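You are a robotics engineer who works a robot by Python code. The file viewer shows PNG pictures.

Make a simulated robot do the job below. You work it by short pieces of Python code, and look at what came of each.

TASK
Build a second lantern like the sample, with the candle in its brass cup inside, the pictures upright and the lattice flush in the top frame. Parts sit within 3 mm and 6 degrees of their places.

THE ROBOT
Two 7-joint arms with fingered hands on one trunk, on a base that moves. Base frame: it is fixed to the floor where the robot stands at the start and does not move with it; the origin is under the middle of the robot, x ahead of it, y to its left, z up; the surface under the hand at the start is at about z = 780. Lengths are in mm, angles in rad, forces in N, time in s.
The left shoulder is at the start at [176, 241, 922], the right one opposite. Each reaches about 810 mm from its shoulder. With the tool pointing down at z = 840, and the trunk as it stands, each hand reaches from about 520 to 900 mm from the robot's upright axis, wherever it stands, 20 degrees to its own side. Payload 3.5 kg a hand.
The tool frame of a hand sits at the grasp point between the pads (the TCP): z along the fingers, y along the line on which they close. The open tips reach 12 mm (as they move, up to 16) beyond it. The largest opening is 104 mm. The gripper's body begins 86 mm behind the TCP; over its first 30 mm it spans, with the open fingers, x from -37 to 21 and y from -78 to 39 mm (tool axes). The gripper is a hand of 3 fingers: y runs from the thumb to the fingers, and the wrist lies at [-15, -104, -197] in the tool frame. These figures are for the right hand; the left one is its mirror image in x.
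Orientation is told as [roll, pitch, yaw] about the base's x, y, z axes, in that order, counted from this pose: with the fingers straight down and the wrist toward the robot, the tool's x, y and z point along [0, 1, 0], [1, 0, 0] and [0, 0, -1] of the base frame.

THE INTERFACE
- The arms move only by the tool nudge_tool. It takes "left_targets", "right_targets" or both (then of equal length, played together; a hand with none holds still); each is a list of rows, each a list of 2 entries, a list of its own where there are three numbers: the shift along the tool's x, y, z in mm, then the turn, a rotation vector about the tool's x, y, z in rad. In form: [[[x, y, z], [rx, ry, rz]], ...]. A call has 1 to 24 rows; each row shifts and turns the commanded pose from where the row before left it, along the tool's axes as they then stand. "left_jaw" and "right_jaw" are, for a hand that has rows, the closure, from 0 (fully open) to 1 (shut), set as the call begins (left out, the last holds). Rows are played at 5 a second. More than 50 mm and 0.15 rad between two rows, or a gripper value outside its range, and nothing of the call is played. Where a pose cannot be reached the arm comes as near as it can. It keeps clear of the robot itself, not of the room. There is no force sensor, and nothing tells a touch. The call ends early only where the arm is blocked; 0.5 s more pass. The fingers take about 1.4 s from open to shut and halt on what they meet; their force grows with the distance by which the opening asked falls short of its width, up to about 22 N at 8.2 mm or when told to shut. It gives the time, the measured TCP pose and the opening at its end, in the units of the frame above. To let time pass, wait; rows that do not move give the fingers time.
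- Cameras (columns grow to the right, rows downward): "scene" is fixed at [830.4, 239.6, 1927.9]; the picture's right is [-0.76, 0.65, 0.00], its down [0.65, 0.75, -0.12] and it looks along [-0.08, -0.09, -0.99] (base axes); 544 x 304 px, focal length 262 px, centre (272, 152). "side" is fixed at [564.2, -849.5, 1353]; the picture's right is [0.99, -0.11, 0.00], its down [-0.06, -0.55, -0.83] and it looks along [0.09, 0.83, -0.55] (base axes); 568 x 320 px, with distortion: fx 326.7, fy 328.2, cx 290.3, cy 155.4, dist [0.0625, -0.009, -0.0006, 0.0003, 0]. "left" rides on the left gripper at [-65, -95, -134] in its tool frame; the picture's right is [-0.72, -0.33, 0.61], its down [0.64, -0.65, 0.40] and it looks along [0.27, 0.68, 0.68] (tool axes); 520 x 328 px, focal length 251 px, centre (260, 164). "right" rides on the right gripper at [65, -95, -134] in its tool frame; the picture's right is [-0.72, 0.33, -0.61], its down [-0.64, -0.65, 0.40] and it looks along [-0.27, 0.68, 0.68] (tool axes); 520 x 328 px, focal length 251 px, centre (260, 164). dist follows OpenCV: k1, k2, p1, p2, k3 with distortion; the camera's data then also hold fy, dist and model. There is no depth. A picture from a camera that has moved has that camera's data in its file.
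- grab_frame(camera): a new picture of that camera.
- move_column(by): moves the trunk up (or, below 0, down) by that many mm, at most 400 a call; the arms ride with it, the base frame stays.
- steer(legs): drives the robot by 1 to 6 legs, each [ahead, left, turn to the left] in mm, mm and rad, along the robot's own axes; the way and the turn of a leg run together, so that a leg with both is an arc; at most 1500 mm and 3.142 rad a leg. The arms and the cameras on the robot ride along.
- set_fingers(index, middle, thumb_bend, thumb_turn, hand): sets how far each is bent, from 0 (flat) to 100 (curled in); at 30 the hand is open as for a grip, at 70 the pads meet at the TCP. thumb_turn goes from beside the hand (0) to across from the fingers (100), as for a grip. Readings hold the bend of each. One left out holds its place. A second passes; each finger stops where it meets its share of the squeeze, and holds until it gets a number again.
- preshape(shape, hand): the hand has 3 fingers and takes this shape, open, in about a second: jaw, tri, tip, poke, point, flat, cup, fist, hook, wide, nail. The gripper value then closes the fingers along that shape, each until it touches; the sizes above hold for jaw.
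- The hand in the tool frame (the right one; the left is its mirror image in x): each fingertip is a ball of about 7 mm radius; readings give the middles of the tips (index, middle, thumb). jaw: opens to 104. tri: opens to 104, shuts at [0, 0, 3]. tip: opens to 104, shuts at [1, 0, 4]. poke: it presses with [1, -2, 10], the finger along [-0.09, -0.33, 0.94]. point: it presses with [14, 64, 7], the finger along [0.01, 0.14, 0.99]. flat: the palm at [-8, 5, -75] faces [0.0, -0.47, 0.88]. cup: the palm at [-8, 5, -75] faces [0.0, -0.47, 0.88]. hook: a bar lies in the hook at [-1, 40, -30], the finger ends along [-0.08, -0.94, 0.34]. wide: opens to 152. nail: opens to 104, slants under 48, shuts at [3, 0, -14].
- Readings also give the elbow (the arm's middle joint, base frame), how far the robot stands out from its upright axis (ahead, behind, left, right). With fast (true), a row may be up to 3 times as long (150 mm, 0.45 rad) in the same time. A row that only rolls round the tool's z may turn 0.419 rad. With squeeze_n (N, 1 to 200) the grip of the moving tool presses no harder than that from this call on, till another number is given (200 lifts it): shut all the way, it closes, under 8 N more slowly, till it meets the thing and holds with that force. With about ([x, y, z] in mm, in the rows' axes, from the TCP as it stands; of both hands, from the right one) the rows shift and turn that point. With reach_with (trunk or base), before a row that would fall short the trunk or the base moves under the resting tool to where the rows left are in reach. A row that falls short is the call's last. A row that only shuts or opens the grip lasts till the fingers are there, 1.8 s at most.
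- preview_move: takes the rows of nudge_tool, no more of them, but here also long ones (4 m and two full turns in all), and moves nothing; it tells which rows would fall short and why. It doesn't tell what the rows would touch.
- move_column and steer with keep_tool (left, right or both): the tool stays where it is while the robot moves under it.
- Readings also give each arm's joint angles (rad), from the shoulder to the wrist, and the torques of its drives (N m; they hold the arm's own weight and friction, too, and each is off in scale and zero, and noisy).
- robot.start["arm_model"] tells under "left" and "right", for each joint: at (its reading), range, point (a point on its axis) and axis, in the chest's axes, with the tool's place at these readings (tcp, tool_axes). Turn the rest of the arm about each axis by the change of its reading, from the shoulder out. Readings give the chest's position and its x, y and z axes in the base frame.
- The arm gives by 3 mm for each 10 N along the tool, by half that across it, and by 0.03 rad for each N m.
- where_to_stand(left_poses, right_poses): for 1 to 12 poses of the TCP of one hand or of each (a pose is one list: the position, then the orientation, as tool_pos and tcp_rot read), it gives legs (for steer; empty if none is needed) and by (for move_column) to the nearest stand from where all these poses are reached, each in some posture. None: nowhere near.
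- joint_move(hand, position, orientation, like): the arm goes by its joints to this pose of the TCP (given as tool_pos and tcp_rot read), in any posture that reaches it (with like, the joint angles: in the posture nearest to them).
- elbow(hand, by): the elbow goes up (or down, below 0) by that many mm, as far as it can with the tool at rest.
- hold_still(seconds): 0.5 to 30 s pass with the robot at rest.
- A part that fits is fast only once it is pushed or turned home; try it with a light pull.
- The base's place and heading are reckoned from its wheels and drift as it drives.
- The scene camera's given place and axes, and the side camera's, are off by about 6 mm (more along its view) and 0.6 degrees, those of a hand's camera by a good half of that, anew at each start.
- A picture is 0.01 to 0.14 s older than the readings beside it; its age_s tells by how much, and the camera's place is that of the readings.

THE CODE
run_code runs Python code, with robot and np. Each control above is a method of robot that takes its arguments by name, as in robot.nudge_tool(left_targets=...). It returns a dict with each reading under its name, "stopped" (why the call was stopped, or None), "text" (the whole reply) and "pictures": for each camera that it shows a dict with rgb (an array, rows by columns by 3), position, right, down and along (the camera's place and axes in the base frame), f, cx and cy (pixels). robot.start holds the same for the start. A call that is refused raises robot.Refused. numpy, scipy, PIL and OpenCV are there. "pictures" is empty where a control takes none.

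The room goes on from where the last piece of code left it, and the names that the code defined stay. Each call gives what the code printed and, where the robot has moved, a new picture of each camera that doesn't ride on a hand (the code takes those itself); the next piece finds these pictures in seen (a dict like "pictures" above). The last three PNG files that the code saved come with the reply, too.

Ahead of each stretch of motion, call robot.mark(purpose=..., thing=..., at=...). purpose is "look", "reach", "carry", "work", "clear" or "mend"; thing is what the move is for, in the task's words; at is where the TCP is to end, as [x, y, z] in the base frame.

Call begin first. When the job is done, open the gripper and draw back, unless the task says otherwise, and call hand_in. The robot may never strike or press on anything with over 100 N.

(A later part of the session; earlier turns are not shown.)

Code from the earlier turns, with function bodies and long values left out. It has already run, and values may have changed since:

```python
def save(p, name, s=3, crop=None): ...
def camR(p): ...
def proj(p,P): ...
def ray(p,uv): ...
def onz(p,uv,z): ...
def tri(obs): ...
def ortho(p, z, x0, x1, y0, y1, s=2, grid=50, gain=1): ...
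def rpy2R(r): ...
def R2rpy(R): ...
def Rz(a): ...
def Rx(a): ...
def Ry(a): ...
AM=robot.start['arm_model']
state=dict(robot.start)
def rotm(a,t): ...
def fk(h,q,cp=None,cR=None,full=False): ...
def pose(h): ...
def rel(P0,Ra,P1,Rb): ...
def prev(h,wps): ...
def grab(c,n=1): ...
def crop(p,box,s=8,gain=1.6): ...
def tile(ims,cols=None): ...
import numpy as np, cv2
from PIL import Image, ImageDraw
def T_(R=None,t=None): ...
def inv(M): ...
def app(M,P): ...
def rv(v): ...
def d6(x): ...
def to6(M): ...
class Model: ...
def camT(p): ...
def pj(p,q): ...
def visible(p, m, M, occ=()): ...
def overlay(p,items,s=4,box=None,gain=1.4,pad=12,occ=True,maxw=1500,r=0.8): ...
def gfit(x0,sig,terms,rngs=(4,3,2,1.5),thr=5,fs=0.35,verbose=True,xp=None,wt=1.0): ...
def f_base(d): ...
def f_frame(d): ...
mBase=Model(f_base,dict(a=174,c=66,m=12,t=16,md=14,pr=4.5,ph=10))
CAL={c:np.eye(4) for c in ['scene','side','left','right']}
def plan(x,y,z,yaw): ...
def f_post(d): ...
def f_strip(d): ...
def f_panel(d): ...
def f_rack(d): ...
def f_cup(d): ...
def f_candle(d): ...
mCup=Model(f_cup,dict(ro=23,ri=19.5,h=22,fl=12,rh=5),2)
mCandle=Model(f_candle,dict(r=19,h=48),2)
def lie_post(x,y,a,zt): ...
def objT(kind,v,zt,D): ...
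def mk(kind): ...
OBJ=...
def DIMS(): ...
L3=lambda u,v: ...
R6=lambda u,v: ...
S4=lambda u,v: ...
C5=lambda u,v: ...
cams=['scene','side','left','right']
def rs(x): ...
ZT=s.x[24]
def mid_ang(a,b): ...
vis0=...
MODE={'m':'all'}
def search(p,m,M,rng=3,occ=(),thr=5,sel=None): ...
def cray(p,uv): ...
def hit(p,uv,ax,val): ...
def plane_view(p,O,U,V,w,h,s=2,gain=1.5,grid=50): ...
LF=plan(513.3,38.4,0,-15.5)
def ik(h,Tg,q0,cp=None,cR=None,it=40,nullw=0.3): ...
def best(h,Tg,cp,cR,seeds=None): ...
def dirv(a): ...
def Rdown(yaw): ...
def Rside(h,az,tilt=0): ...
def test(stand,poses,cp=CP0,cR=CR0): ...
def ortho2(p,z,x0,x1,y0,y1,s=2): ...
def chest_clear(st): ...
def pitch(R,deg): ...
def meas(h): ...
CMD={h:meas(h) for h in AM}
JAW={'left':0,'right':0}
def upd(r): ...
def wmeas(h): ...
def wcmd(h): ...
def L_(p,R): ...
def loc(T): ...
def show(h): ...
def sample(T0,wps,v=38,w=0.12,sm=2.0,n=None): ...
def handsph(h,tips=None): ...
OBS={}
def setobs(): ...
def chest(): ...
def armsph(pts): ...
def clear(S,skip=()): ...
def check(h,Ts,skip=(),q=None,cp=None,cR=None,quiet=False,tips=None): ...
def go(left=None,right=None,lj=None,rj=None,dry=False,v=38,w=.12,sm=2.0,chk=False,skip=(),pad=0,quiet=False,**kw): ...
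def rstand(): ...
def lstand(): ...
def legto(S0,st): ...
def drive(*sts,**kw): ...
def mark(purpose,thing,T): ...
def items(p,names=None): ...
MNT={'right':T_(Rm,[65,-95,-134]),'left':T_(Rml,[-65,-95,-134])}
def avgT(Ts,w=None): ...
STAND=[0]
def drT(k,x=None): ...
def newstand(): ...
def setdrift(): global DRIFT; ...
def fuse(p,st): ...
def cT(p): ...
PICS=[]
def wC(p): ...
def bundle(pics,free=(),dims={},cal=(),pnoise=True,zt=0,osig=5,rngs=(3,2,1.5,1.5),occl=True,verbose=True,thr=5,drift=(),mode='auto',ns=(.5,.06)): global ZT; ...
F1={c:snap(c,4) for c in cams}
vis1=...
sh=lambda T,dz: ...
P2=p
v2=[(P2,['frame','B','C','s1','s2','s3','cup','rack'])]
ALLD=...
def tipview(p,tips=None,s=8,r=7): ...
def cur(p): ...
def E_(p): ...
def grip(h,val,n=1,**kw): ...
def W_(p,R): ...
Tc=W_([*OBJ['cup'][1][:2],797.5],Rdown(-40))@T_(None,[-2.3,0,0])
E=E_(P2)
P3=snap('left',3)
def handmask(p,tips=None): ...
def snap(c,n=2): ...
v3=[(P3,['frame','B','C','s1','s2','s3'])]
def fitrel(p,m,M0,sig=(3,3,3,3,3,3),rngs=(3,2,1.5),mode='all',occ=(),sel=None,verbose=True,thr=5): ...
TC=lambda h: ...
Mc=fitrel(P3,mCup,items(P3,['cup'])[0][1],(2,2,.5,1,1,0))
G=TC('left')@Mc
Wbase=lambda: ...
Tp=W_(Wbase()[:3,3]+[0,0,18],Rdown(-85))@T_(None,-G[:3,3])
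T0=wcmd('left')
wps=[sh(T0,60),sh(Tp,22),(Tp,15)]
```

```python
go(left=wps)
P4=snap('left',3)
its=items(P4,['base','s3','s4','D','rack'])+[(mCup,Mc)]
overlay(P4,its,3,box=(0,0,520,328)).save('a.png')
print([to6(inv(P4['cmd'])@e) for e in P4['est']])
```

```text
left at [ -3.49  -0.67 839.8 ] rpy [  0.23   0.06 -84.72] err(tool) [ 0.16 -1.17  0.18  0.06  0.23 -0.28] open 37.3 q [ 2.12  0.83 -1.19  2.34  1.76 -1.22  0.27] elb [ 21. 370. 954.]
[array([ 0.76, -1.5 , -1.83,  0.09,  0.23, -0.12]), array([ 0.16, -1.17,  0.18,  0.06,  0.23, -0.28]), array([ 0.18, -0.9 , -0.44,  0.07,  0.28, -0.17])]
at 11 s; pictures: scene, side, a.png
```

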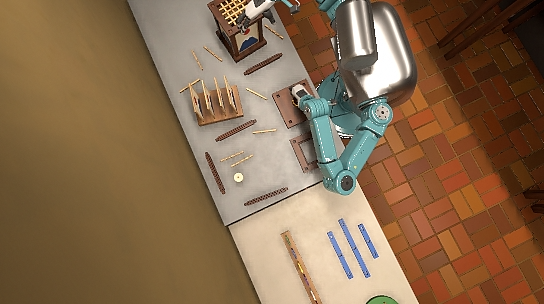

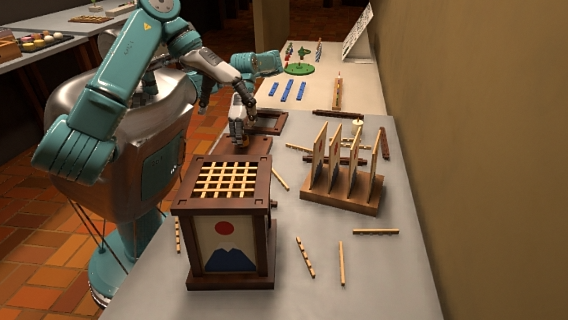

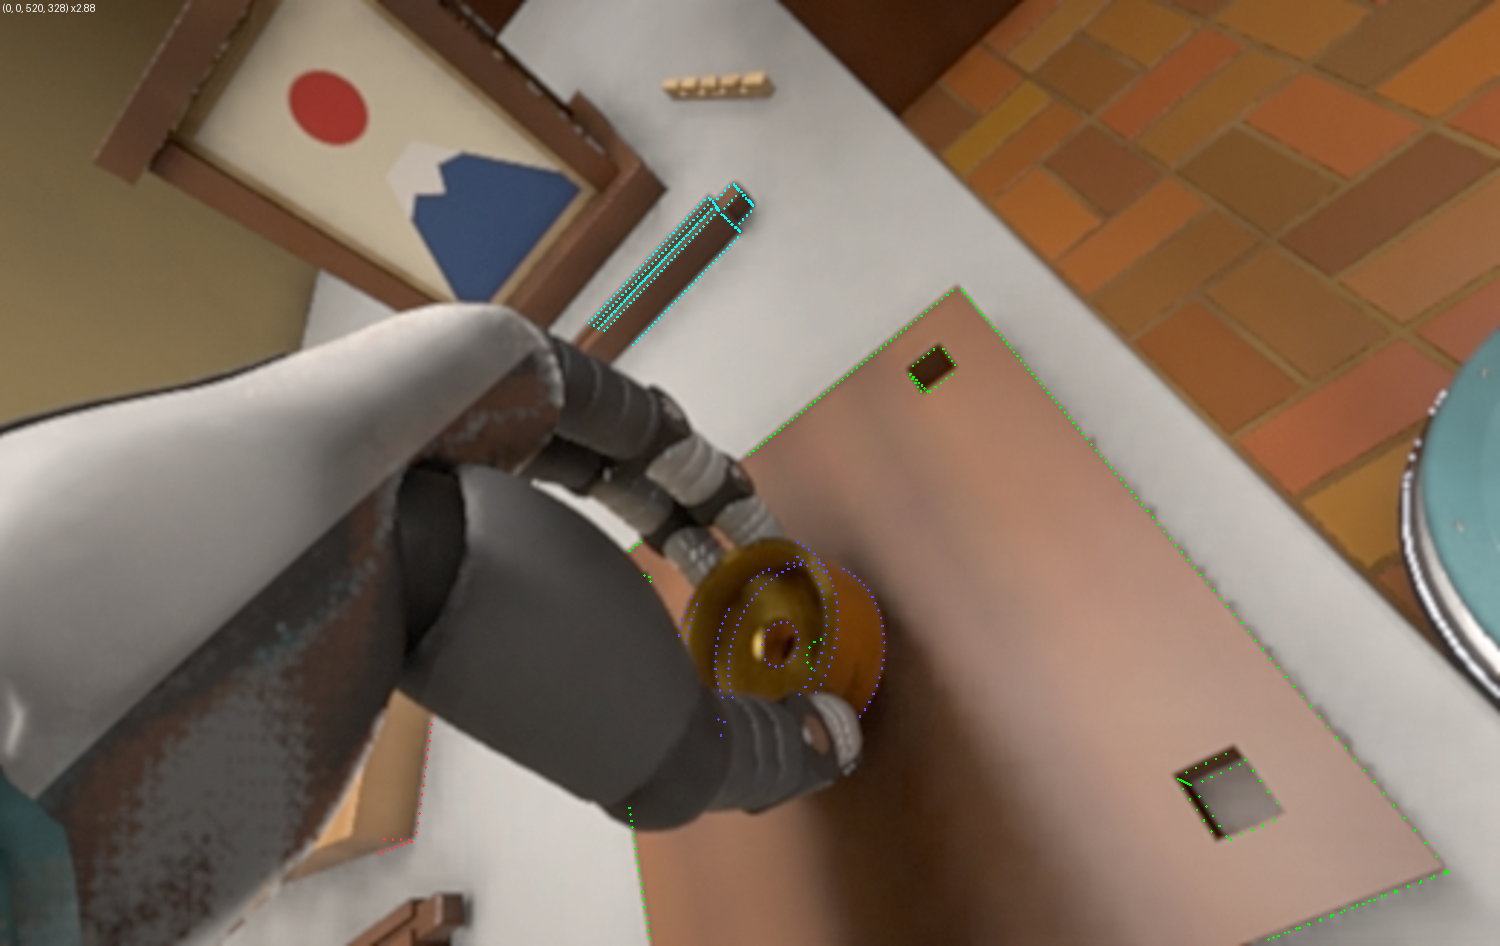

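```python
print(np.array(state['left_fingertips']).ravel(),state['left_bend'])
def f_base(d):
    a,c,m,t=d['a']/2,d['c'],d['m']/2,d['t']
    return [(1,-a,a,-a,a,-t,0)]+[(-1,sx*c-m,sx*c+m,sy*c-m,sy*c+m,-t-1,1) for sx in(-1,1) for sy in(-1,1)],[(d['pr'],0,d['ph'],1)]
mBase.fn=f_base; mBase.build()
v4=[(P4,['base','D','s8','sframe'])]
bundle(v4,free=['s8'],rngs=(4,3,2),verbose=2)
VIS=vis0+vis1+v2+v3+v4
bundle(VIS,[n for n in OBJ if n!='sbase'],dims=ALLD,cal=cams,zt=3,drift=[1],rngs=(2,1.5),verbose=2)
Mc3=fitrel(P3,mCup,Mc,(2,2,.5,1,1,0)); Mc4=fitrel(P4,mCup,Mc3,(2,2,.7,1.5,1.5,0))
print('cup in base',to6(inv(Wbase())@wC(P4)@Mc4))
tile([overlay(P3,[(mCup,Mc3)],9),overlay(P4,[(mCup,Mc4)],9)]).save('a.png')
```

```text
[ -6.3  25.6   3.8  10.8  27.    4.2   0.8 -28.8   3.2] [56.0, 55.0, 55.0, 100.0]
fit 259:0.29 252:0.19 184:0.15 312:0.39
zt [782.06]±0.00; s8 [ 368.23 -290.94  -78.38]±0.28; ('n', 0) [ 0.52  0.81  0.12  0.03 -0.08 -0.03]±0.15
fit 384:0.10 1046:0.17 591:0.37 625:0.39 458:0.29 191:0.15 191:0.19 184:0.15 138:0.15 248:0.46 87:0.23 77:0.13 233:0.06 619:0.25 595:0.22 304:0.15 198:0.11 199:0.12 186:0.16 187:0.10 219:0.16 89:0.14 191:0.17 193:0.25 118:0.46 100:0.69 65:0.40 214:0.08 1102:0.16 610:0.50 167:0.17 191:0.09 184:0.34 201:0.19 199:0.35 225:0.27 234:0.11 221:0.49 212:0.45 209:0.40 218:0.51 1071:0.19 701:0.15 1178:0.18 623:0.34 602:0.17 470:0.13 488:0.21 208:0.19 207:0.22 175:0.21 184:0.19 185:0.09 203:0.28 230:0.18 346:0.14 399:0.12 376:0.38 454:0.16 199:0.13 197:0.11 184:0.09 184:0.21 266:0.35 201:0.12 610:0.26 413:0.30 188:0.16 188:0.11 202:0.07 422:0.19 132:0.16 431:0.38 476:0.22 74:0.13 167:0.13 184:0.11 262:0.13 111:0.11 113:0.09 243:0.18 370:0.17 59:0.21 170:0.14 186:0.11 260:0.24 259:0.15 183:0.12 308:0.35
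zt [781.68]±1.40; base [513.21  38.18 -15.46]±0.57; frame [593.24 239.75 -17.52]±0.65; A [ 983.68   40.44 -105.62]±0.89; B [880.84 260.51 -19.89]±0.94; C [796.24 -44.36 -13.49]±0.71; D [ 508.27 -202.13  -11.25]±0.70; s1 [861.26  75.45 -12.36]±0.76; s2 [882.36  31.78 -17.57]±0.78; s3 [703.58  39.18 -33.7 ]±0.64; s4 [ 620.23 -113.43  -68.45]±0.64; s5 [ 824.26 -338.15   -5.74]±0.99; s6 [ 723.84 -413.33 -101.85]±0.98; s7 [ 649.57 -388.82  -79.76]±0.91; s8 [ 368.39 -290.65  -78.46]±0.79; cup [759.34 189.81   0.  ]±0.71; candle [916.61 124.09   0.  ]±0.98; rack [ 786.16 -180.65  -27.16]±0.76; p1 [ 723.46 -148.29  -27.01    6.92]±0.78; p2 [ 760.33 -166.75  -27.07    4.04]±0.81; p3 [ 805.94 -188.56  -27.94    3.8 ]±0.85; p4 [ 850.18 -211.46  -27.35    4.23]±0.91; sframe [ 503.7  -362.55   -6.67  208.39]±0.84; ('base', 'a') [169.21]±0.22; ('base', 'c') [63.68]±0.10; ('base', 'm') [12.34]±0.10; ('base', 't') [23.17]±0.19; ('base', 'pr') [3.97]±0.12; ('base', 'ph') [9.9]±0.45; ('frame', 'a') [159.33]±0.20; ('frame', 'c') [63.72]±0.09; ('frame', 'm') [12.78]±0.07; ('frame', 't') [15.07]±0.09; ('frame', 'o') [107.18]±0.15; ('frame', 'i') [91.96]±0.19; ('frame', 'r') [11.55]±0.12; ('post', 'w') [17.46]±0.04; ('post', 'L') [168.71]±0.33; ('post', 'tw') [11.32]±0.14; ('post', 'tl') [13.19]±0.17; ('strip', 'L') [105.73]±0.24; ('strip', 'w') [6.18]±0.05; ('strip', 'h') [11.26]±0.07; ('strip', 'p') [21.98]±0.11; ('cup', 'ro') [23.77]±0.09; ('cup', 'ri') [20.79]±0.09; ('cup', 'h') [20.21]±0.24; ('cup', 'fl') [8.86]±0.24; ('cup', 'rh') [5.52]±0.12; ('candle', 'r') [19.29]±0.24; ('candle', 'h') [44.04]±0.43; ('panel', 'W') [116.11]±0.36; ('panel', 'H') [165.61]±0.84; ('panel', 't') [2.74]±0.48; ('rack', 'a') [198.88]±0.38; ('rack', 'b') [139.41]±0.22; ('rack', 'h') [28.95]±0.13; scene [-0.19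 -0.66  2.42  0.15 -0.02 -0.21]±3.17; side [-1.81 -1.95 -4.98  0.22  0.35  0.31]±1.51; left [ 0.77 -2.27  1.67 -0.27 -0.15  0.38]±0.91; right [1.19 0.99 1.93 0.28 0.07 0.01]±1.01; ('dr', 1) [-1.27  2.4   0.69]±0.56; ('n', 0) [ 0.11 -0.06  0.26 -0.05 -0.02  0.05]±0.39; ('n', 1) [-0.34  0.2   0.05  0.05  0.01  0.01]±0.41; ('n', 4) [-0.26  0.12  0.31  0.02  0.03  0.04]±0.35; ('n', 5) [ 0.41 -0.14  0.01 -0.03 -0.01 -0.01]±0.41; ('n', 6) [ 0.3  -0.66 -0.78  0.03  0.02  0.01]±0.30; ('n', 7) [-0.54  0.23 -0.07 -0.01 -0.01 -0.06]±0.29; ('n', 8) [ 0.43  0.22  0.33  0.   -0.02 -0.01]±0.41
fit 108:0.17
d [-0.1   0.09  0.18  0.09  0.12  0.  ] sd [0.32 0.21 0.4  0.59 0.43 0.  ]
fit 94:0.24
d [-0.14 -0.09  0.21 -0.74  0.91  0.  ] sd [0.46 0.33 0.53 0.8  0.46 0.  ]
cup in base [  0.35   1.89  18.65  -0.11   0.94 -29.08]
at 11 s; pictures: a.png
```

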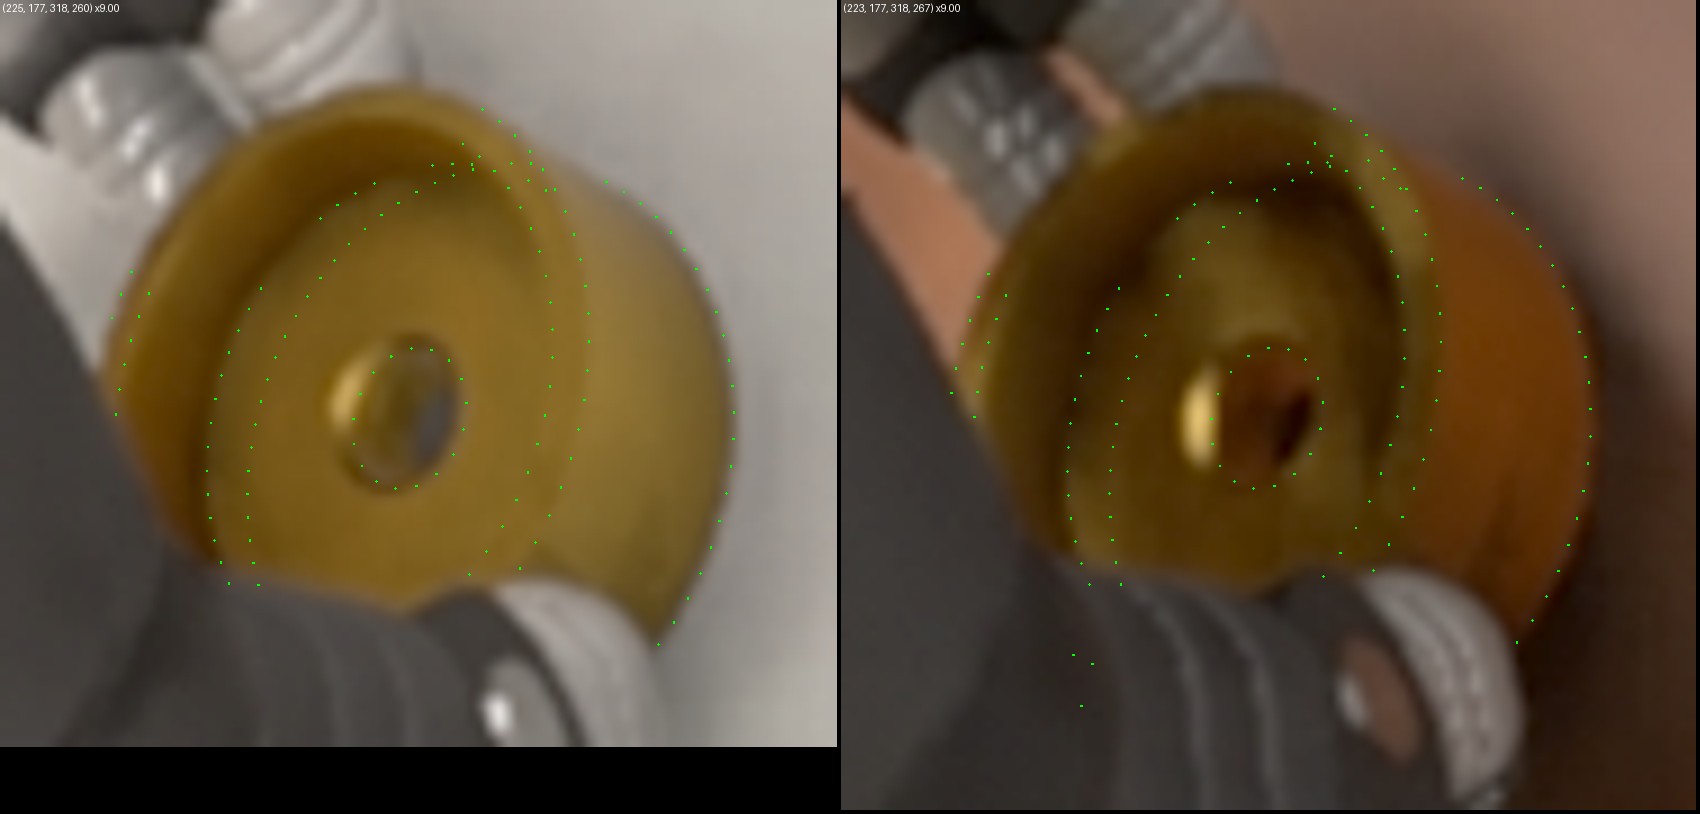

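```python
Gc=TC('left')@Mc4
def cupT(z,p=P4):
    T=cur(p).copy(); T[:3,3]+=Wbase()[:3,3]+[0,0,z]-(T@Gc)[:3,3]; return T
E=E_(P4)
mark('carry','brass cup',cupT(0))
go(left=[E@cupT(13.5),E@cupT(3)],v=4,sm=1)
P5=snap('left',3); bundle([(P5,['base','D','s8'])],verbose=2)
M=fitrel(P5,mCup,Mc4,(2,2,1.5,1.5,1.5,0)); print('cup in base',to6(inv(Wbase())@wC(P5)@M))
overlay(P5,items(P5,['base'])+[(mCup,M)],5).save('a.png'); print(state['left_joint torques'])
```

```text
left at [ -4.42  -3.24 824.9 ] rpy [  0.11   0.06 -84.71] err(tool) [-0.68 -0.51 -0.57  0.06  0.11 -0.28] open 37.2 q [ 2.08  0.83 -1.21  2.36  1.71 -1.2   0.28] elb [ 22. 371. 947.]
fit 232:0.18 228:0.19 184:0.13
zt [781.68]±0.00; ('n', 0) [ 0.02  0.86 -0.51 -0.02 -0.01  0.03]±0.17
fit 81:0.28
d [ 0.1  -0.07 -0.22 -0.32  0.24  0.  ] sd [0.71 0.42 0.81 0.89 0.52 0.  ]
cup in base [  0.14  -0.04   2.88  -0.36   1.34 -29.07]
[8.62, -0.78, 4.31, -1.54, -0.19, 0.72, 0.0]
at 12 s; pictures: scene, side, a.png
```

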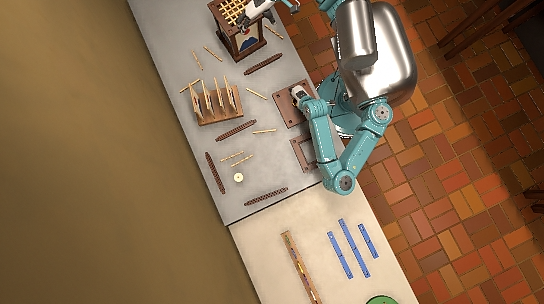

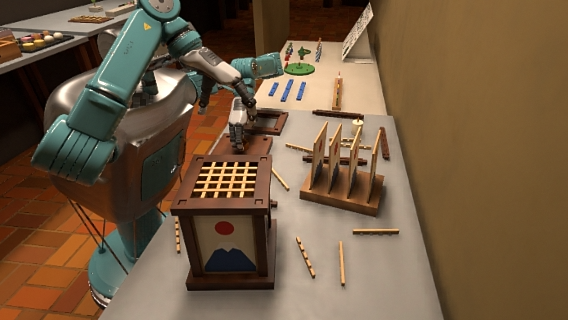

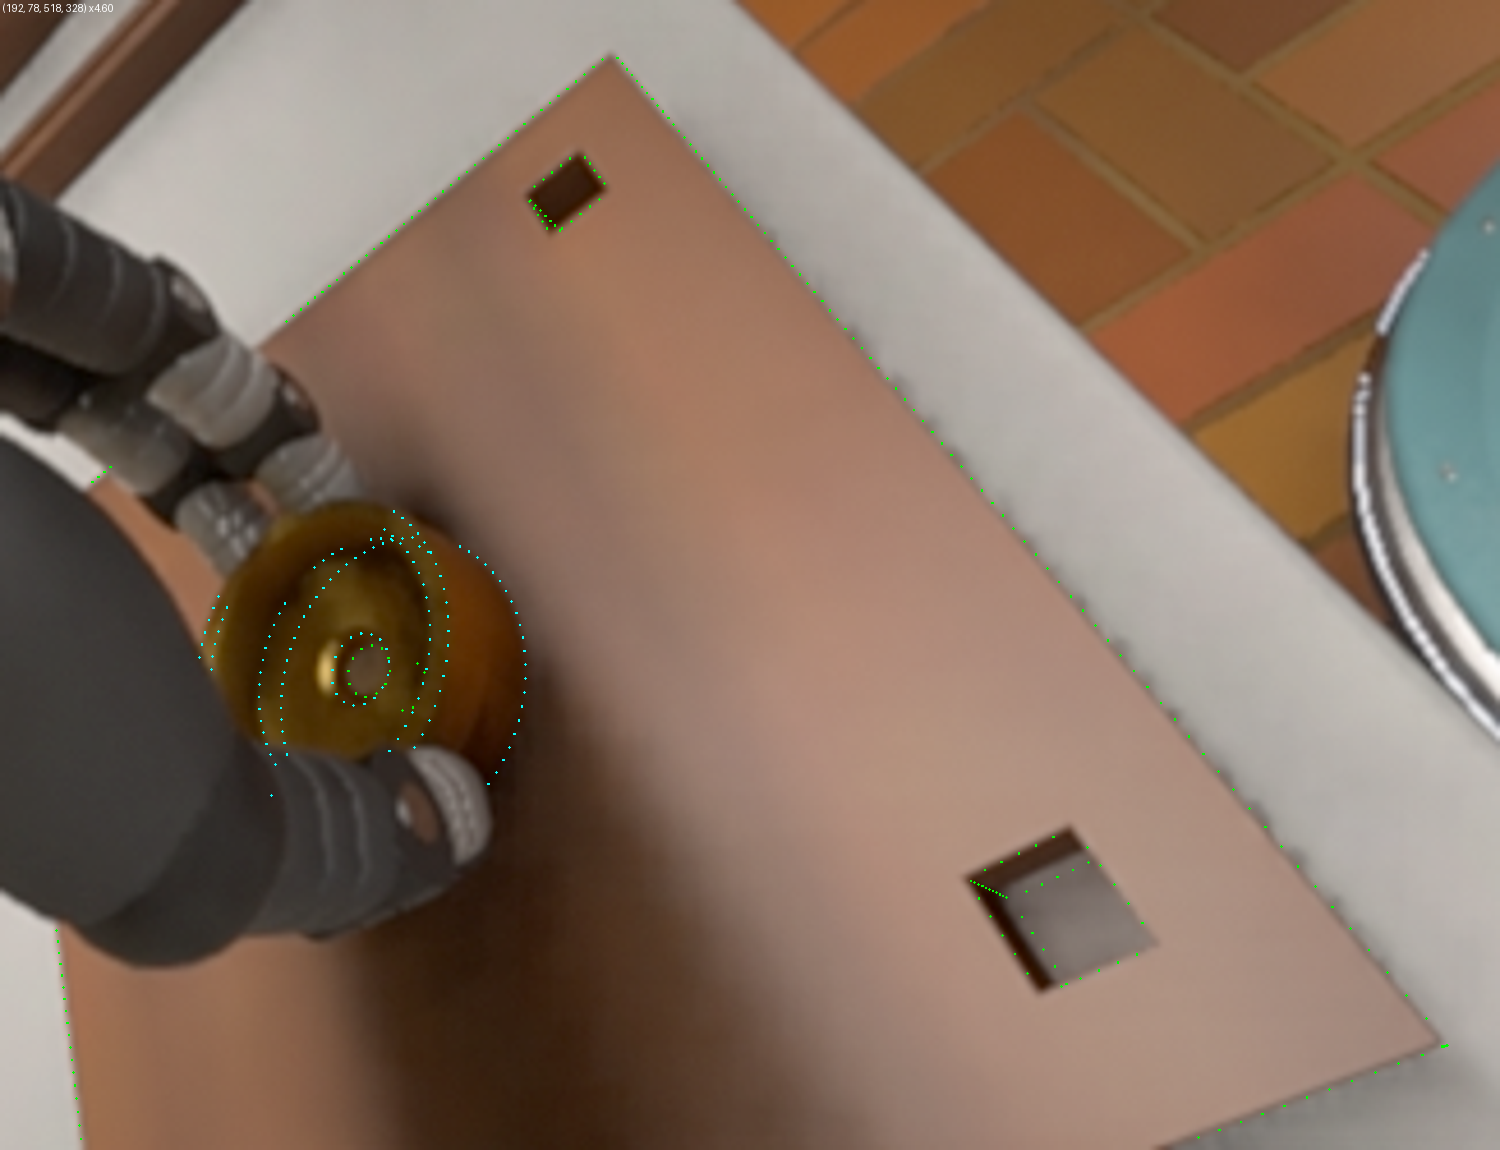

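```python
def f_base(d):
    a,c,m,t=d['a']/2,d['c'],d['m']/2,d['t']
    return [(1,-a,a,-a,a,-t,0)]+[(-1,sx*c-m,sx*c+m,sy*c-m,sy*c+m,-d['md'],1) for sx in(-1,1) for sy in(-1,1)],[(d['pr'],0,d['ph'],1)]
mBase.fn=f_base; mBase.dims['md']=15; mBase.build()
mark('work','brass cup',cupT(0))
T5=wcmd('left')
go(left=[sh(T5,-7.5)],v=3,sm=1,pad=1); print(state['left_joint torques'])
P6=snap('left',3); bundle([(P6,['base','D','s8'])],verbose=2)
M6=fitrel(P6,mCup,M,(2,2,1.5,1.5,1.5,0)); print('cup in base',to6(inv(Wbase())@wC(P6)@M6),'tool',cur(P6)[:3,3],cur(P5)[:3,3])
go(left=[sh(T5,0)],v=3,sm=1,pad=1); print(state['left_joint torques'])
P7=snap('left',3); bundle([(P7,['D','s8','sframe'])],verbose=2)
M7=fitrel(P7,mCup,M6,(2,2,1.5,1.5,1.5,0)); Mb=fitrel(P7,mBase,items(P7,['base'])[0][1],(2,2,2,1,1,1)); print('cup in base',to6(inv(Mb)@M7),'tool',cur(P7)[:3,3])
tile([crop(p,(200,160,330,290),4) for p in(P5,P6,P7)]).save('a.png')
```

```text
left at [ -4.35  -4.89 822.1 ] rpy [  0.06  -0.29 -85.06] err(tool) [-0.77  1.14 -5.27 -0.29  0.06  0.07] open 37.5 q [ 2.07  0.83 -1.22  2.36  1.71 -1.19  0.27] elb [ 21. 372. 943.]
[6.43, -1.55, 1.4, -0.61, -0.01, -0.32, -0.12]
fit 252:0.15 223:0.19 180:0.14
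zt [781.68]±0.00; ('n', 0) [ 0.21  0.96  0.15 -0.01 -0.    0.01]±0.17
fit 89:0.39
d [ 0.42  0.3   0.7   0.27 -0.74  0.  ] sd [0.66 0.38 0.75 0.94 0.54 0.  ]
cup in base [  0.5   -0.87   0.48  -0.64   0.55 -29.4 ] tool [509.2   36.34 821.56] [509.55  37.05 824.63]
left at [ -4.65  -3.52 825.1 ] rpy [ -0.17   0.11 -85.34] err(tool) [-0.94 -0.26 -0.77  0.12 -0.17  0.35] open 37.3 q [ 2.08  0.83 -1.21  2.36  1.72 -1.2   0.27] elb [ 21. 373. 944.]
[9.52, -1.43, 4.8, -2.03, 0.07, 0.52, -0.07]
fit 221:0.19 183:0.13 171:0.38
zt [781.68]±0.00; ('n', 0) [-0.14  0.67  0.07 -0.05 -0.   -0.03]±0.31
fit 78:0.27
d [-0.52  0.2  -0.44 -0.32  0.8   0.  ] sd [0.7  0.41 0.82 0.96 0.52 0.  ]
fit 258:0.15
d [ 0.22 -0.32 -0.08  0.07 -0.12  0.07] sd [0.04 0.07 0.12 0.13 0.11 0.04]
cup in base [  0.05   0.49   3.16  -0.56   1.77 -29.61] tool [509.5   36.81 824.61]
at 14 s; pictures: scene, side, a.png
```

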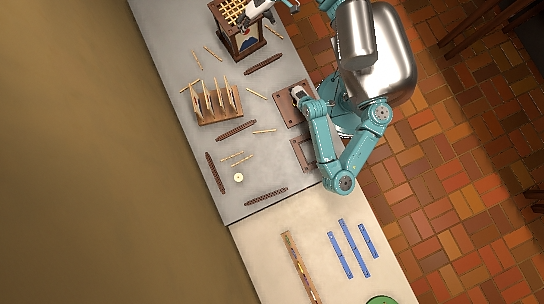

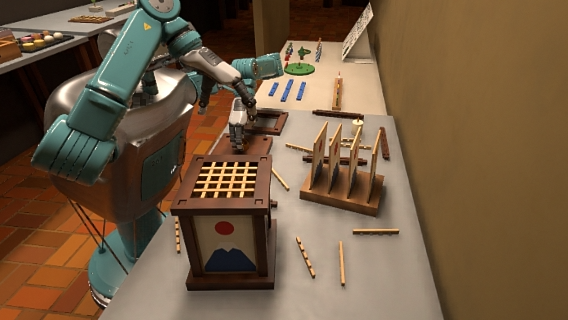

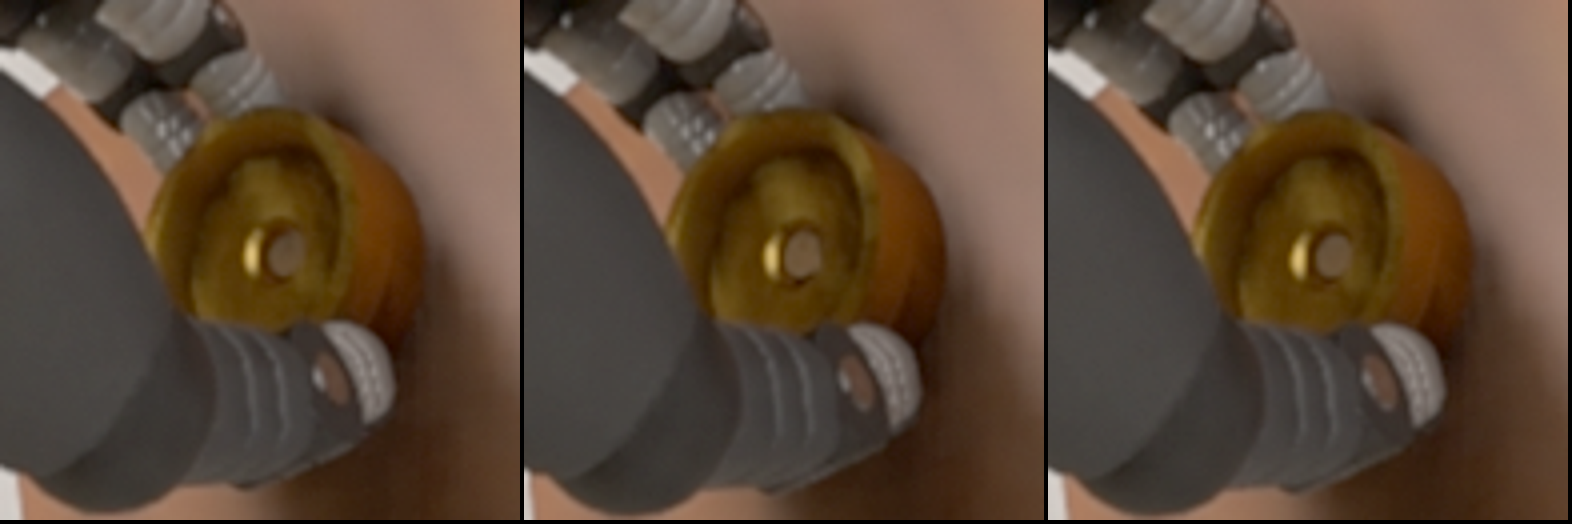

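```python
go(left=[sh(T5,-12)],v=4,sm=1,pad=1); print(state['left_joint torques'])
P6b=snap('left',3); bundle([(P6b,['base','D','s8'])],verbose=2)
M6=fitrel(P6b,mCup,M6,(2,2,1.5,1.5,1.5,0)); print('cup in base',to6(inv(Wbase())@wC(P6b)@M6),'tool',cur(P6b)[:3,3])
go(left=[sh(T5,-1)],v=4,sm=1,pad=1); print(state['left_joint torques'])
P7=snap('left',3); bundle([(P7,['D','s8','sframe'])],verbose=2)
M7=fitrel(P7,mCup,M6,(2,2,1.5,1.5,1.5,0)); Mb=fitrel(P7,mBase,items(P7,['base'])[0][1],(2,2,2,1,1,1)); print('cup in base',to6(inv(Mb)@M7),'tool',cur(P7)[:3,3])
tile([crop(p,(200,160,330,290),4) for p in(P5,P6b,P7)]).save('a.png')
```

```text
left at [ -4.18  -3.69 821.4 ] rpy [  0.23  -0.4  -85.17] err(tool) [-0.49 -0.04 -9.07 -0.4   0.23  0.18] open 37.8 q [ 2.06  0.83 -1.21  2.37  1.7  -1.19  0.27] elb [ 23. 374. 941.]
[4.66, -0.49, -0.52, -0.4, -0.37, -1.04, -0.2]
fit 252:0.14 220:0.25 185:0.12
zt [781.68]±0.00; ('n', 0) [ 0.01  0.67  0.33  0.   -0.02 -0.  ]±0.16
fit 87:0.27
d [ 0.4   0.04  0.73  0.23 -0.12  0.  ] sd [0.65 0.34 0.75 0.88 0.55 0.  ]
cup in base [  0.82  -1.08  -0.01  -0.58   0.21 -29.48] tool [509.1   36.37 820.35]
left at [ -5.01  -3.   823.6 ] rpy [ -0.06   0.11 -85.29] err(tool) [-1.25 -0.81 -0.27  0.11 -0.06  0.29] open 37.4 q [ 2.07  0.83 -1.21  2.36  1.72 -1.2   0.27] elb [ 24. 368. 943.]
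[9.37, -0.98, 4.48, -1.6, -0.18, 0.4, -0.01]
fit 222:0.19 183:0.14 141:0.34
zt [781.68]±0.00; ('n', 0) [-0.24  0.49  0.47 -0.04  0.02 -0.05]±0.31
fit 79:0.27
d [-0.5  -0.   -0.69 -0.01  1.63  0.  ] sd [0.68 0.35 0.78 0.97 0.55 0.  ]
fit 257:0.13
d [ 0.14  0.05  0.37  0.18 -0.07  0.08] sd [0.04 0.09 0.14 0.14 0.12 0.04]
cup in base [  0.11   0.14   2.27   0.1    2.28 -29.64] tool [509.3   37.23 823.69]
at 17 s; pictures: scene, side, a.png
```

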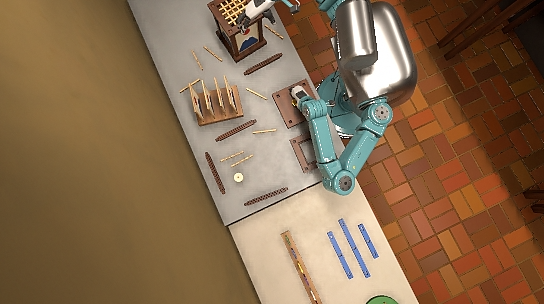

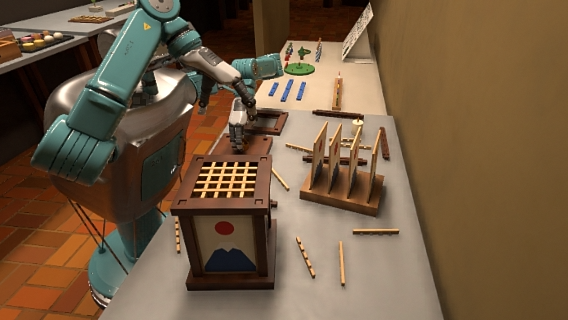

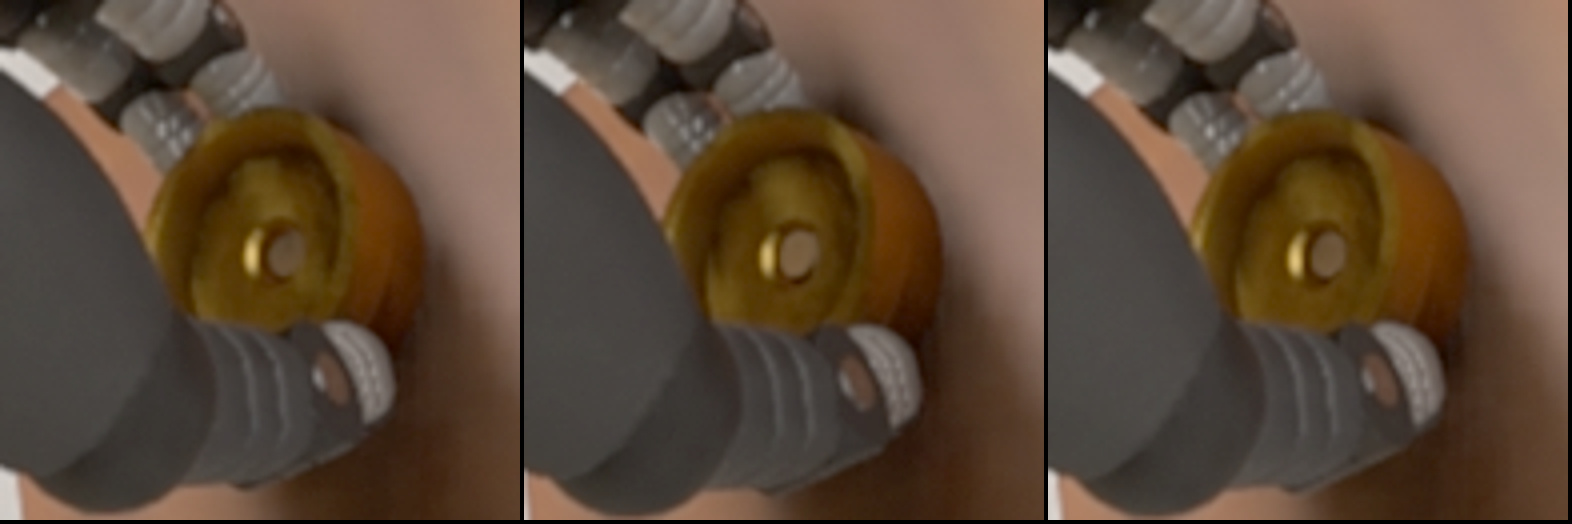

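```python
go(left=[sh(T5,-3.8)],v=3,sm=1,quiet=True)
Tk=W_([*OBJ['candle'][1][:2],817.5],Rdown(-35))@T_(None,[-2.5,0,0])
mark('clear','brass cup',sh(T5,50))
grip('left',0.33)
mark('reach','candle',Tk)
T0=wcmd('left'); go(left=[sh(T0,60),sh(Tk,62),(sh(Tk,40),20)],chk=True)
OBJ['cup']=('cup',list(Wbase()[:2,3])+[0])
P8=snap('left',3); n8=['A','B','C','s1','s2','candle','rack']
overlay(P8,items(P8,n8+['p1','p2','p3','p4']),3,box=(0,0,520,328)).save('a.png')
```

```text
left at [ -3.61  -2.8  822.1 ] rpy [ -0.06   0.11 -85.29] err(tool) [ 0.16 -0.88 -1.57  0.11 -0.06  0.29] open 68.1 q [ 2.06  0.83 -1.21  2.36  1.71 -1.2   0.27] elb [ 21. 370. 940.]
tips [ -6.2  41.6   3.8  10.8  42.1   4.3  -0.5 -42.4   2.8] bend [43.0, 43.0, 45.0, 99.0]
left 16 rows ikerr 0 margin (np.float64(0.16), 4, 0) q [ 2.15  0.72 -1.28  0.98  1.56 -1.29 -0.18] elb [ 37. 342. 960.] {('base', 'hand'): (15, 0, 16), ('candle', 'hand'): (13, 15, 20)}
arm-arm 219.0
left at [365.44 188.35 857.7 ] rpy [ -0.06   0.29 -35.27] err(tool) [ 0.68  0.9  -0.2   0.29 -0.06  0.27] open 68.6 q [ 2.13  0.71 -1.24  0.96  1.54 -1.31 -0.2 ] elb [ 40. 338. 960.]
at 22 s; pictures: scene, side, a.png
```

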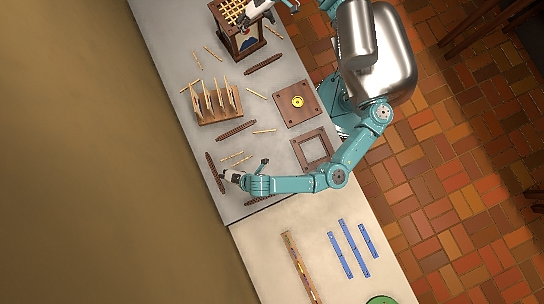

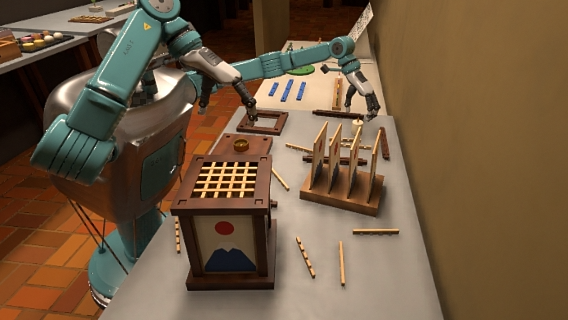

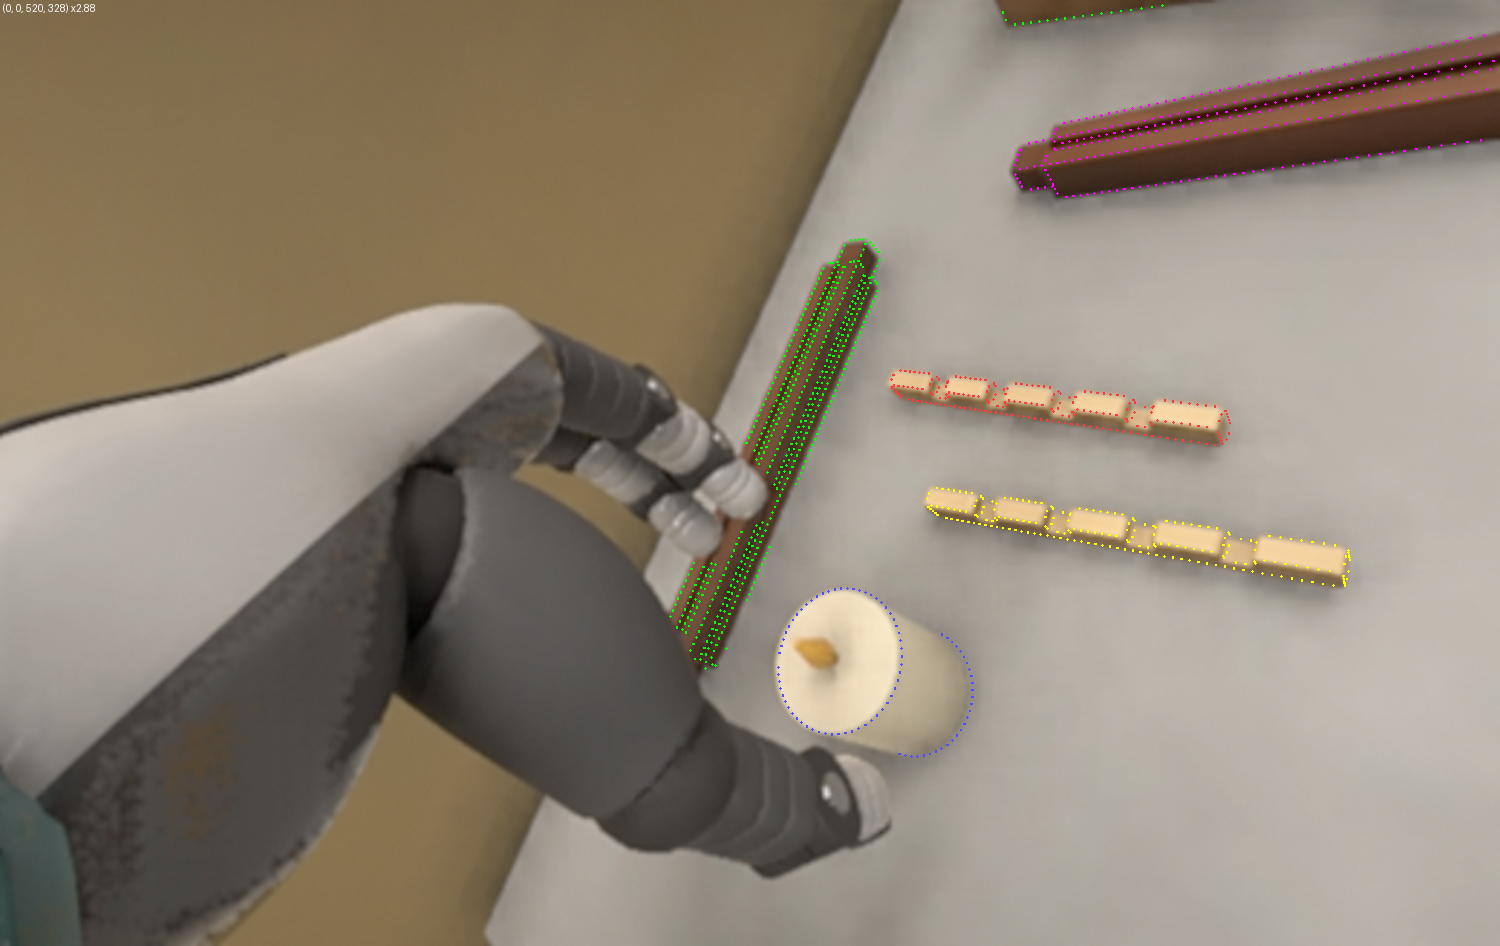

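```python
v8=[(P8,['A','C','s1','s2','candle','rack'])]
bundle(v8,free=['candle'],osig=1,verbose=2)
tile([crop(P8,(230,75,315,240),6),crop(P8,(300,120,475,210),5)]).save('b.png')
Tk=W_([*OBJ['candle'][1][:2],817.5],Rdown(-35))@T_(None,[-3,1,0])
go(left=[E_(P8)@Tk],v=22)
grip('left',1)
P9=snap('left',3); v9=[(P9,['A','C','s1','s2'])]; bundle(v9,verbose=2)
Mk=fitrel(P9,mCandle,items(P9,['candle'])[0][1],(2,2,.3,1,1,0)); Gk=TC('left')@Mk; print(Gk[:3,3],Gk[:3,2])
Tp=W_(Wbase()[:3,3]+[0,0,28],Rdown(-85))@T_(None,-Gk[:3,3])
mark('carry','candle',sh(Tp,-18)); del OBS['candle']
T0=wcmd('left'); go(left=[sh(T0,45),sh(Tp,15),(Tp,12)],chk=True)
P10=snap('left',3); bundle([(P10,['base','D','s8'])],verbose=2)
Mk=fitrel(P10,mCandle,Mk,(1,1,.5,1,1,0)); print('candle in base',to6(inv(Wbase())@wC(P10)@Mk))
Mcu=inv(wC(P10))@Wbase()
tile([overlay(P9,[(mCandle,Mk)],7),overlay(P10,[(mCandle,Mk),(mCup,Mcu)],7)]).save('a.png')
```

```text
fit 510:0.40 296:0.40 204:0.12 202:0.14 77:0.28 21:0.08
zt [781.68]±0.00; candle [916.83 124.07   0.  ]±0.14; ('n', 0) [ 0.28 -0.23 -0.34  0.03  0.11 -0.02]±0.19
left at [364.83 186.51 818.1 ] rpy [  0.06  -0.4  -34.87] err(tool) [-1.02  0.6  -1.1  -0.12 -0.14  0.2 ] open 68.6 q [ 2.04  0.76 -1.24  1.06  1.51 -1.23 -0.16] elb [ 34. 349. 935.]
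left at [364.86 186.41 818.4 ] rpy [ -0.06  -0.4  -34.87] err(tool) [-1.08  0.68 -1.4  -0.12 -0.25  0.2 ] open 29.4 q [ 2.04  0.76 -1.24  1.06  1.51 -1.23 -0.16] elb [ 34. 349. 935.]
tips [ -6.3  19.3   3.6  10.9  20.3   3.7  -0.4 -26.5   2.7] bend [61.0, 60.0, 56.0, 100.0]
fit 349:0.26 173:0.23 204:0.13 201:0.15
zt [781.68]±0.00; ('n', 0) [ 0.27 -0.04  0.11  0.01  0.08 -0.  ]±0.17
fit 35:0.17
d [ 0.6   1.18 -0.02  0.02 -1.35  0.  ] sd [0.3  0.42 0.3  0.52 0.31 0.  ]
[ 4.66 -1.52 35.86] [-0.02 -0.01 -1.  ]
left 16 rows ikerr 0 margin (np.float64(0.23), 4, 14) q [ 2.14  0.79 -1.13  2.29  1.83 -1.28  0.27] elb [ 23. 363. 964.] {}
arm-arm 215.0
left at [ -4.67  -1.65 869.1 ] rpy [  0.17   0.11 -85.06] err(tool) [-0.09 -0.52 -0.39  0.11  0.17  0.06] open 26.7 q [ 2.17  0.8  -1.14  2.29  1.85 -1.27  0.27] elb [ 21. 365. 968.]
fit 277:0.23 246:0.19 188:0.17
zt [781.68]±0.00; ('n', 0) [ 0.52  0.29 -0.3  -0.03  0.01 -0.05]±0.21
fit 39:0.09
d [-1.   -0.29 -0.03 -0.24  1.1   0.  ] sd [0.26 0.18 0.45 0.44 0.27 0.  ]
candle in base [ -1.16   2.01  28.43   0.23  -0.15 -34.68]
at 29 s; pictures: scene, side, b.png, a.png
```

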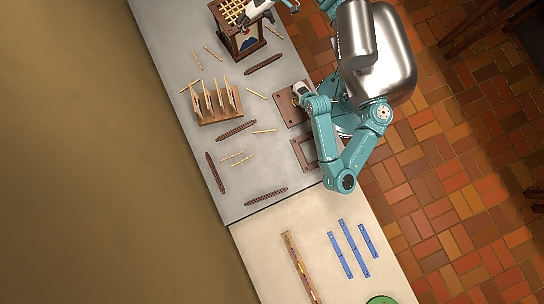

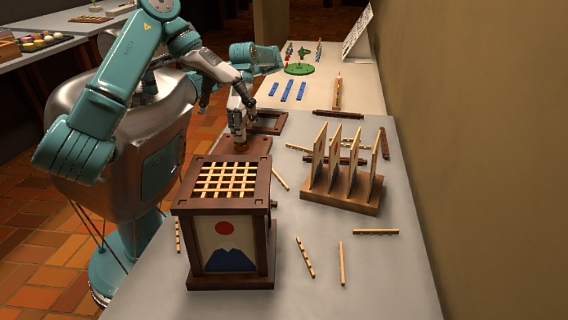

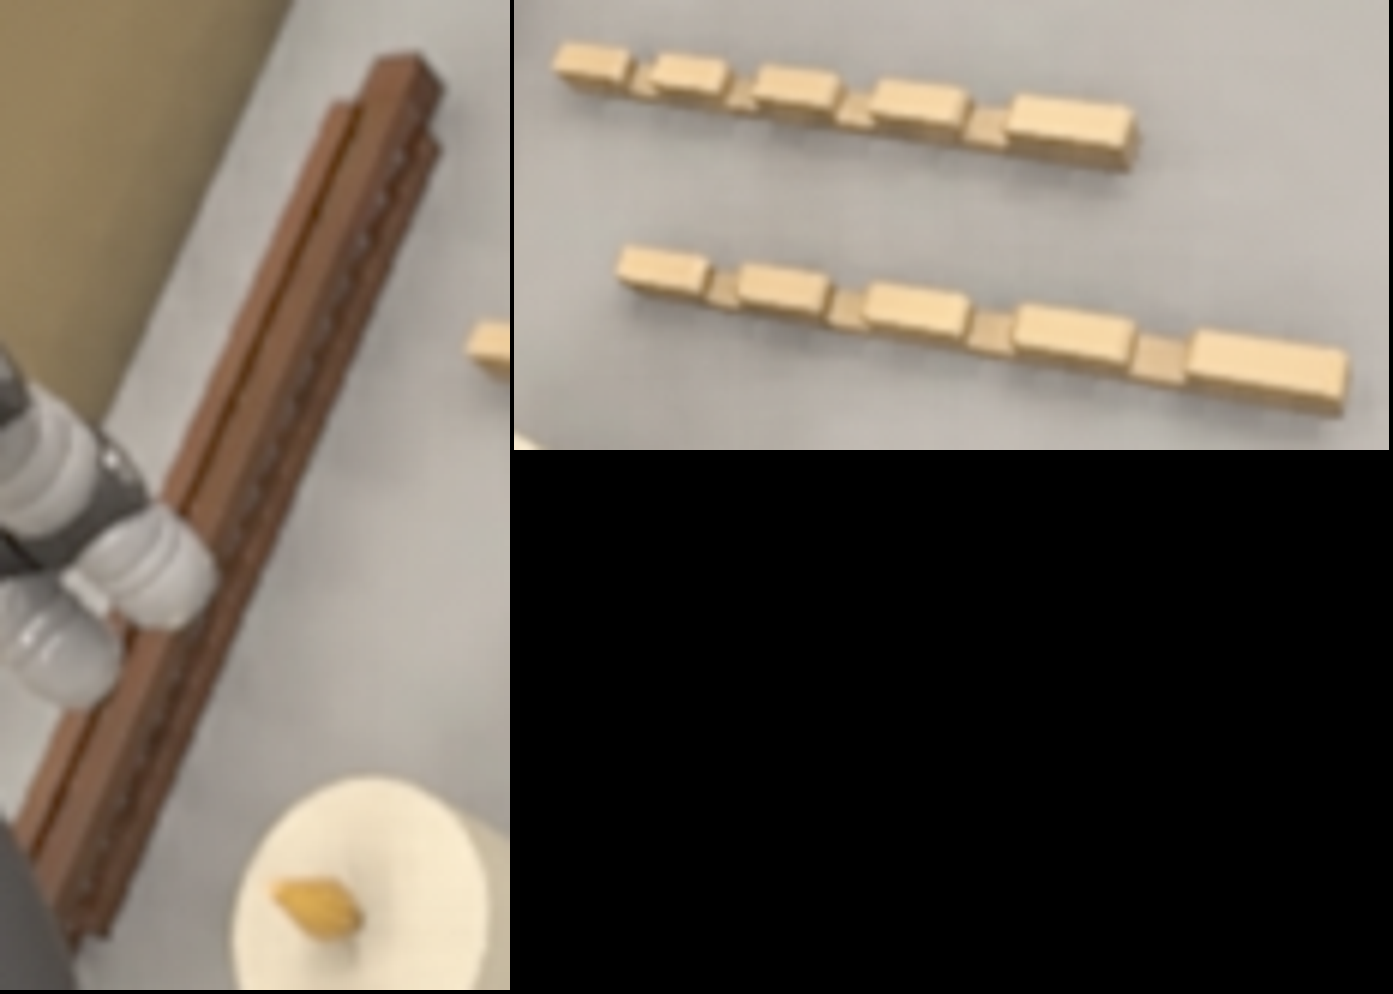

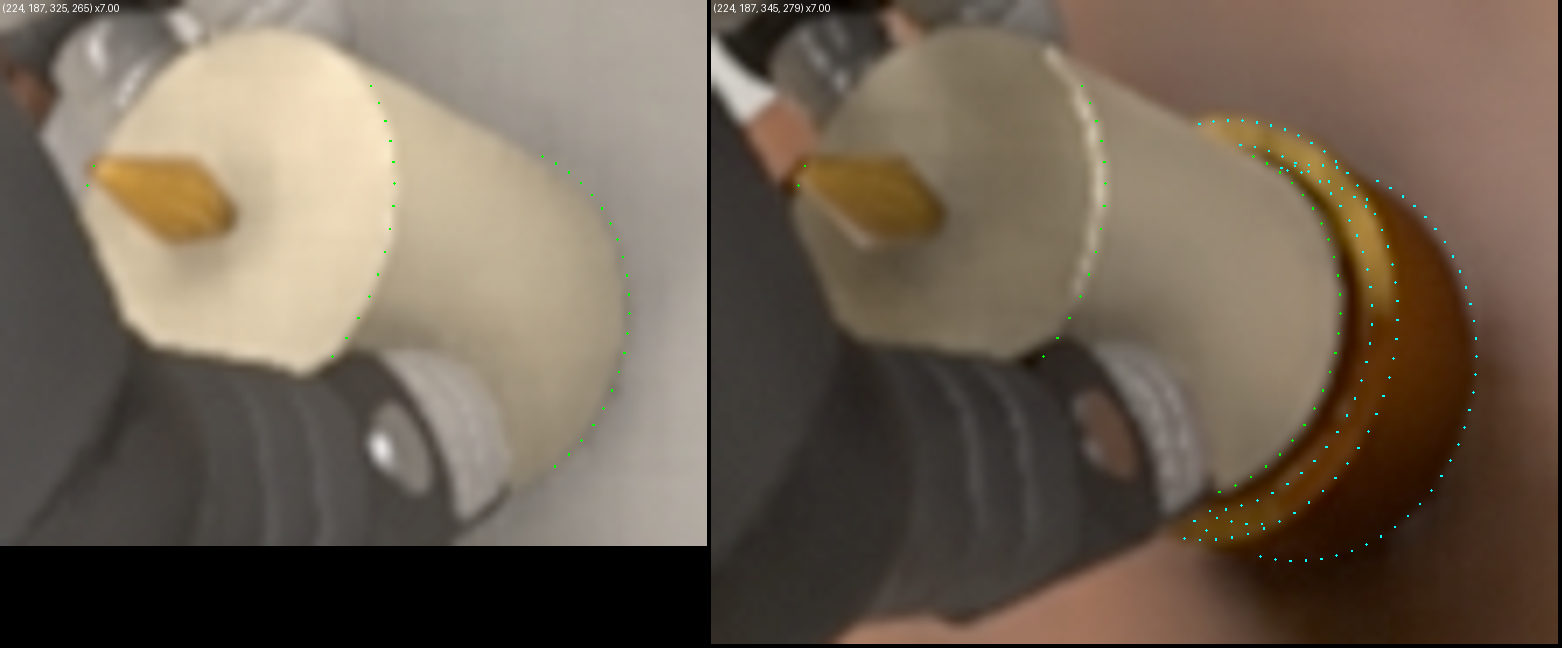

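```python
Mcu=fitrel(P10,mCup,Mcu,(1,1,0,0,0,0),occ=[(mCandle,Mk)]); Wcu=wC(P10)@Mcu
Gk=TC('left')@Mk
def canT(z):
    T=cur(P10).copy(); T[:3,3]+=Wcu[:3,3]+[0,0,z]-(T@Gk)[:3,3]; return T
E=E_(P10)
go(left=[E@canT(23.5),E@canT(8)],v=4,sm=1,pad=1); print(state['left_joint torques'])
P11=snap('left',3); bundle([(P11,['base','D','s8'])],verbose=2)
print('candle in base',to6(inv(Wbase())@wC(P11)@Mk))
overlay(P11,[(mCandle,Mk),(mCup,inv(wC(P11))@Wcu)],7).save('a.png')
```

```text
fit 96:0.28
d [ 0.45 -0.01  0.    0.    0.    0.  ] sd [0.11 0.15 0.   0.   0.   0.  ]
left at [ -3.01  -3.77 852.6 ] rpy [  0.23  -0.11 -85.  ] err(tool) [-0.02 -0.46 -4.31 -0.11  0.23 -0.  ] open 26.7 q [ 2.13  0.81 -1.17  2.32  1.79 -1.24  0.27] elb [ 23. 367. 959.]
[7.63, -1.44, 2.55, -1.42, 0.14, -0.05, -0.1]
fit 244:0.19 254:0.17 184:0.15
zt [781.68]±0.00; ('n', 0) [ 0.39  0.45  0.36 -0.04  0.01 -0.03]±0.20
candle in base [  0.6   -0.77  10.61   0.04  -0.36 -34.65]
at 31 s; pictures: scene, side, a.png
```

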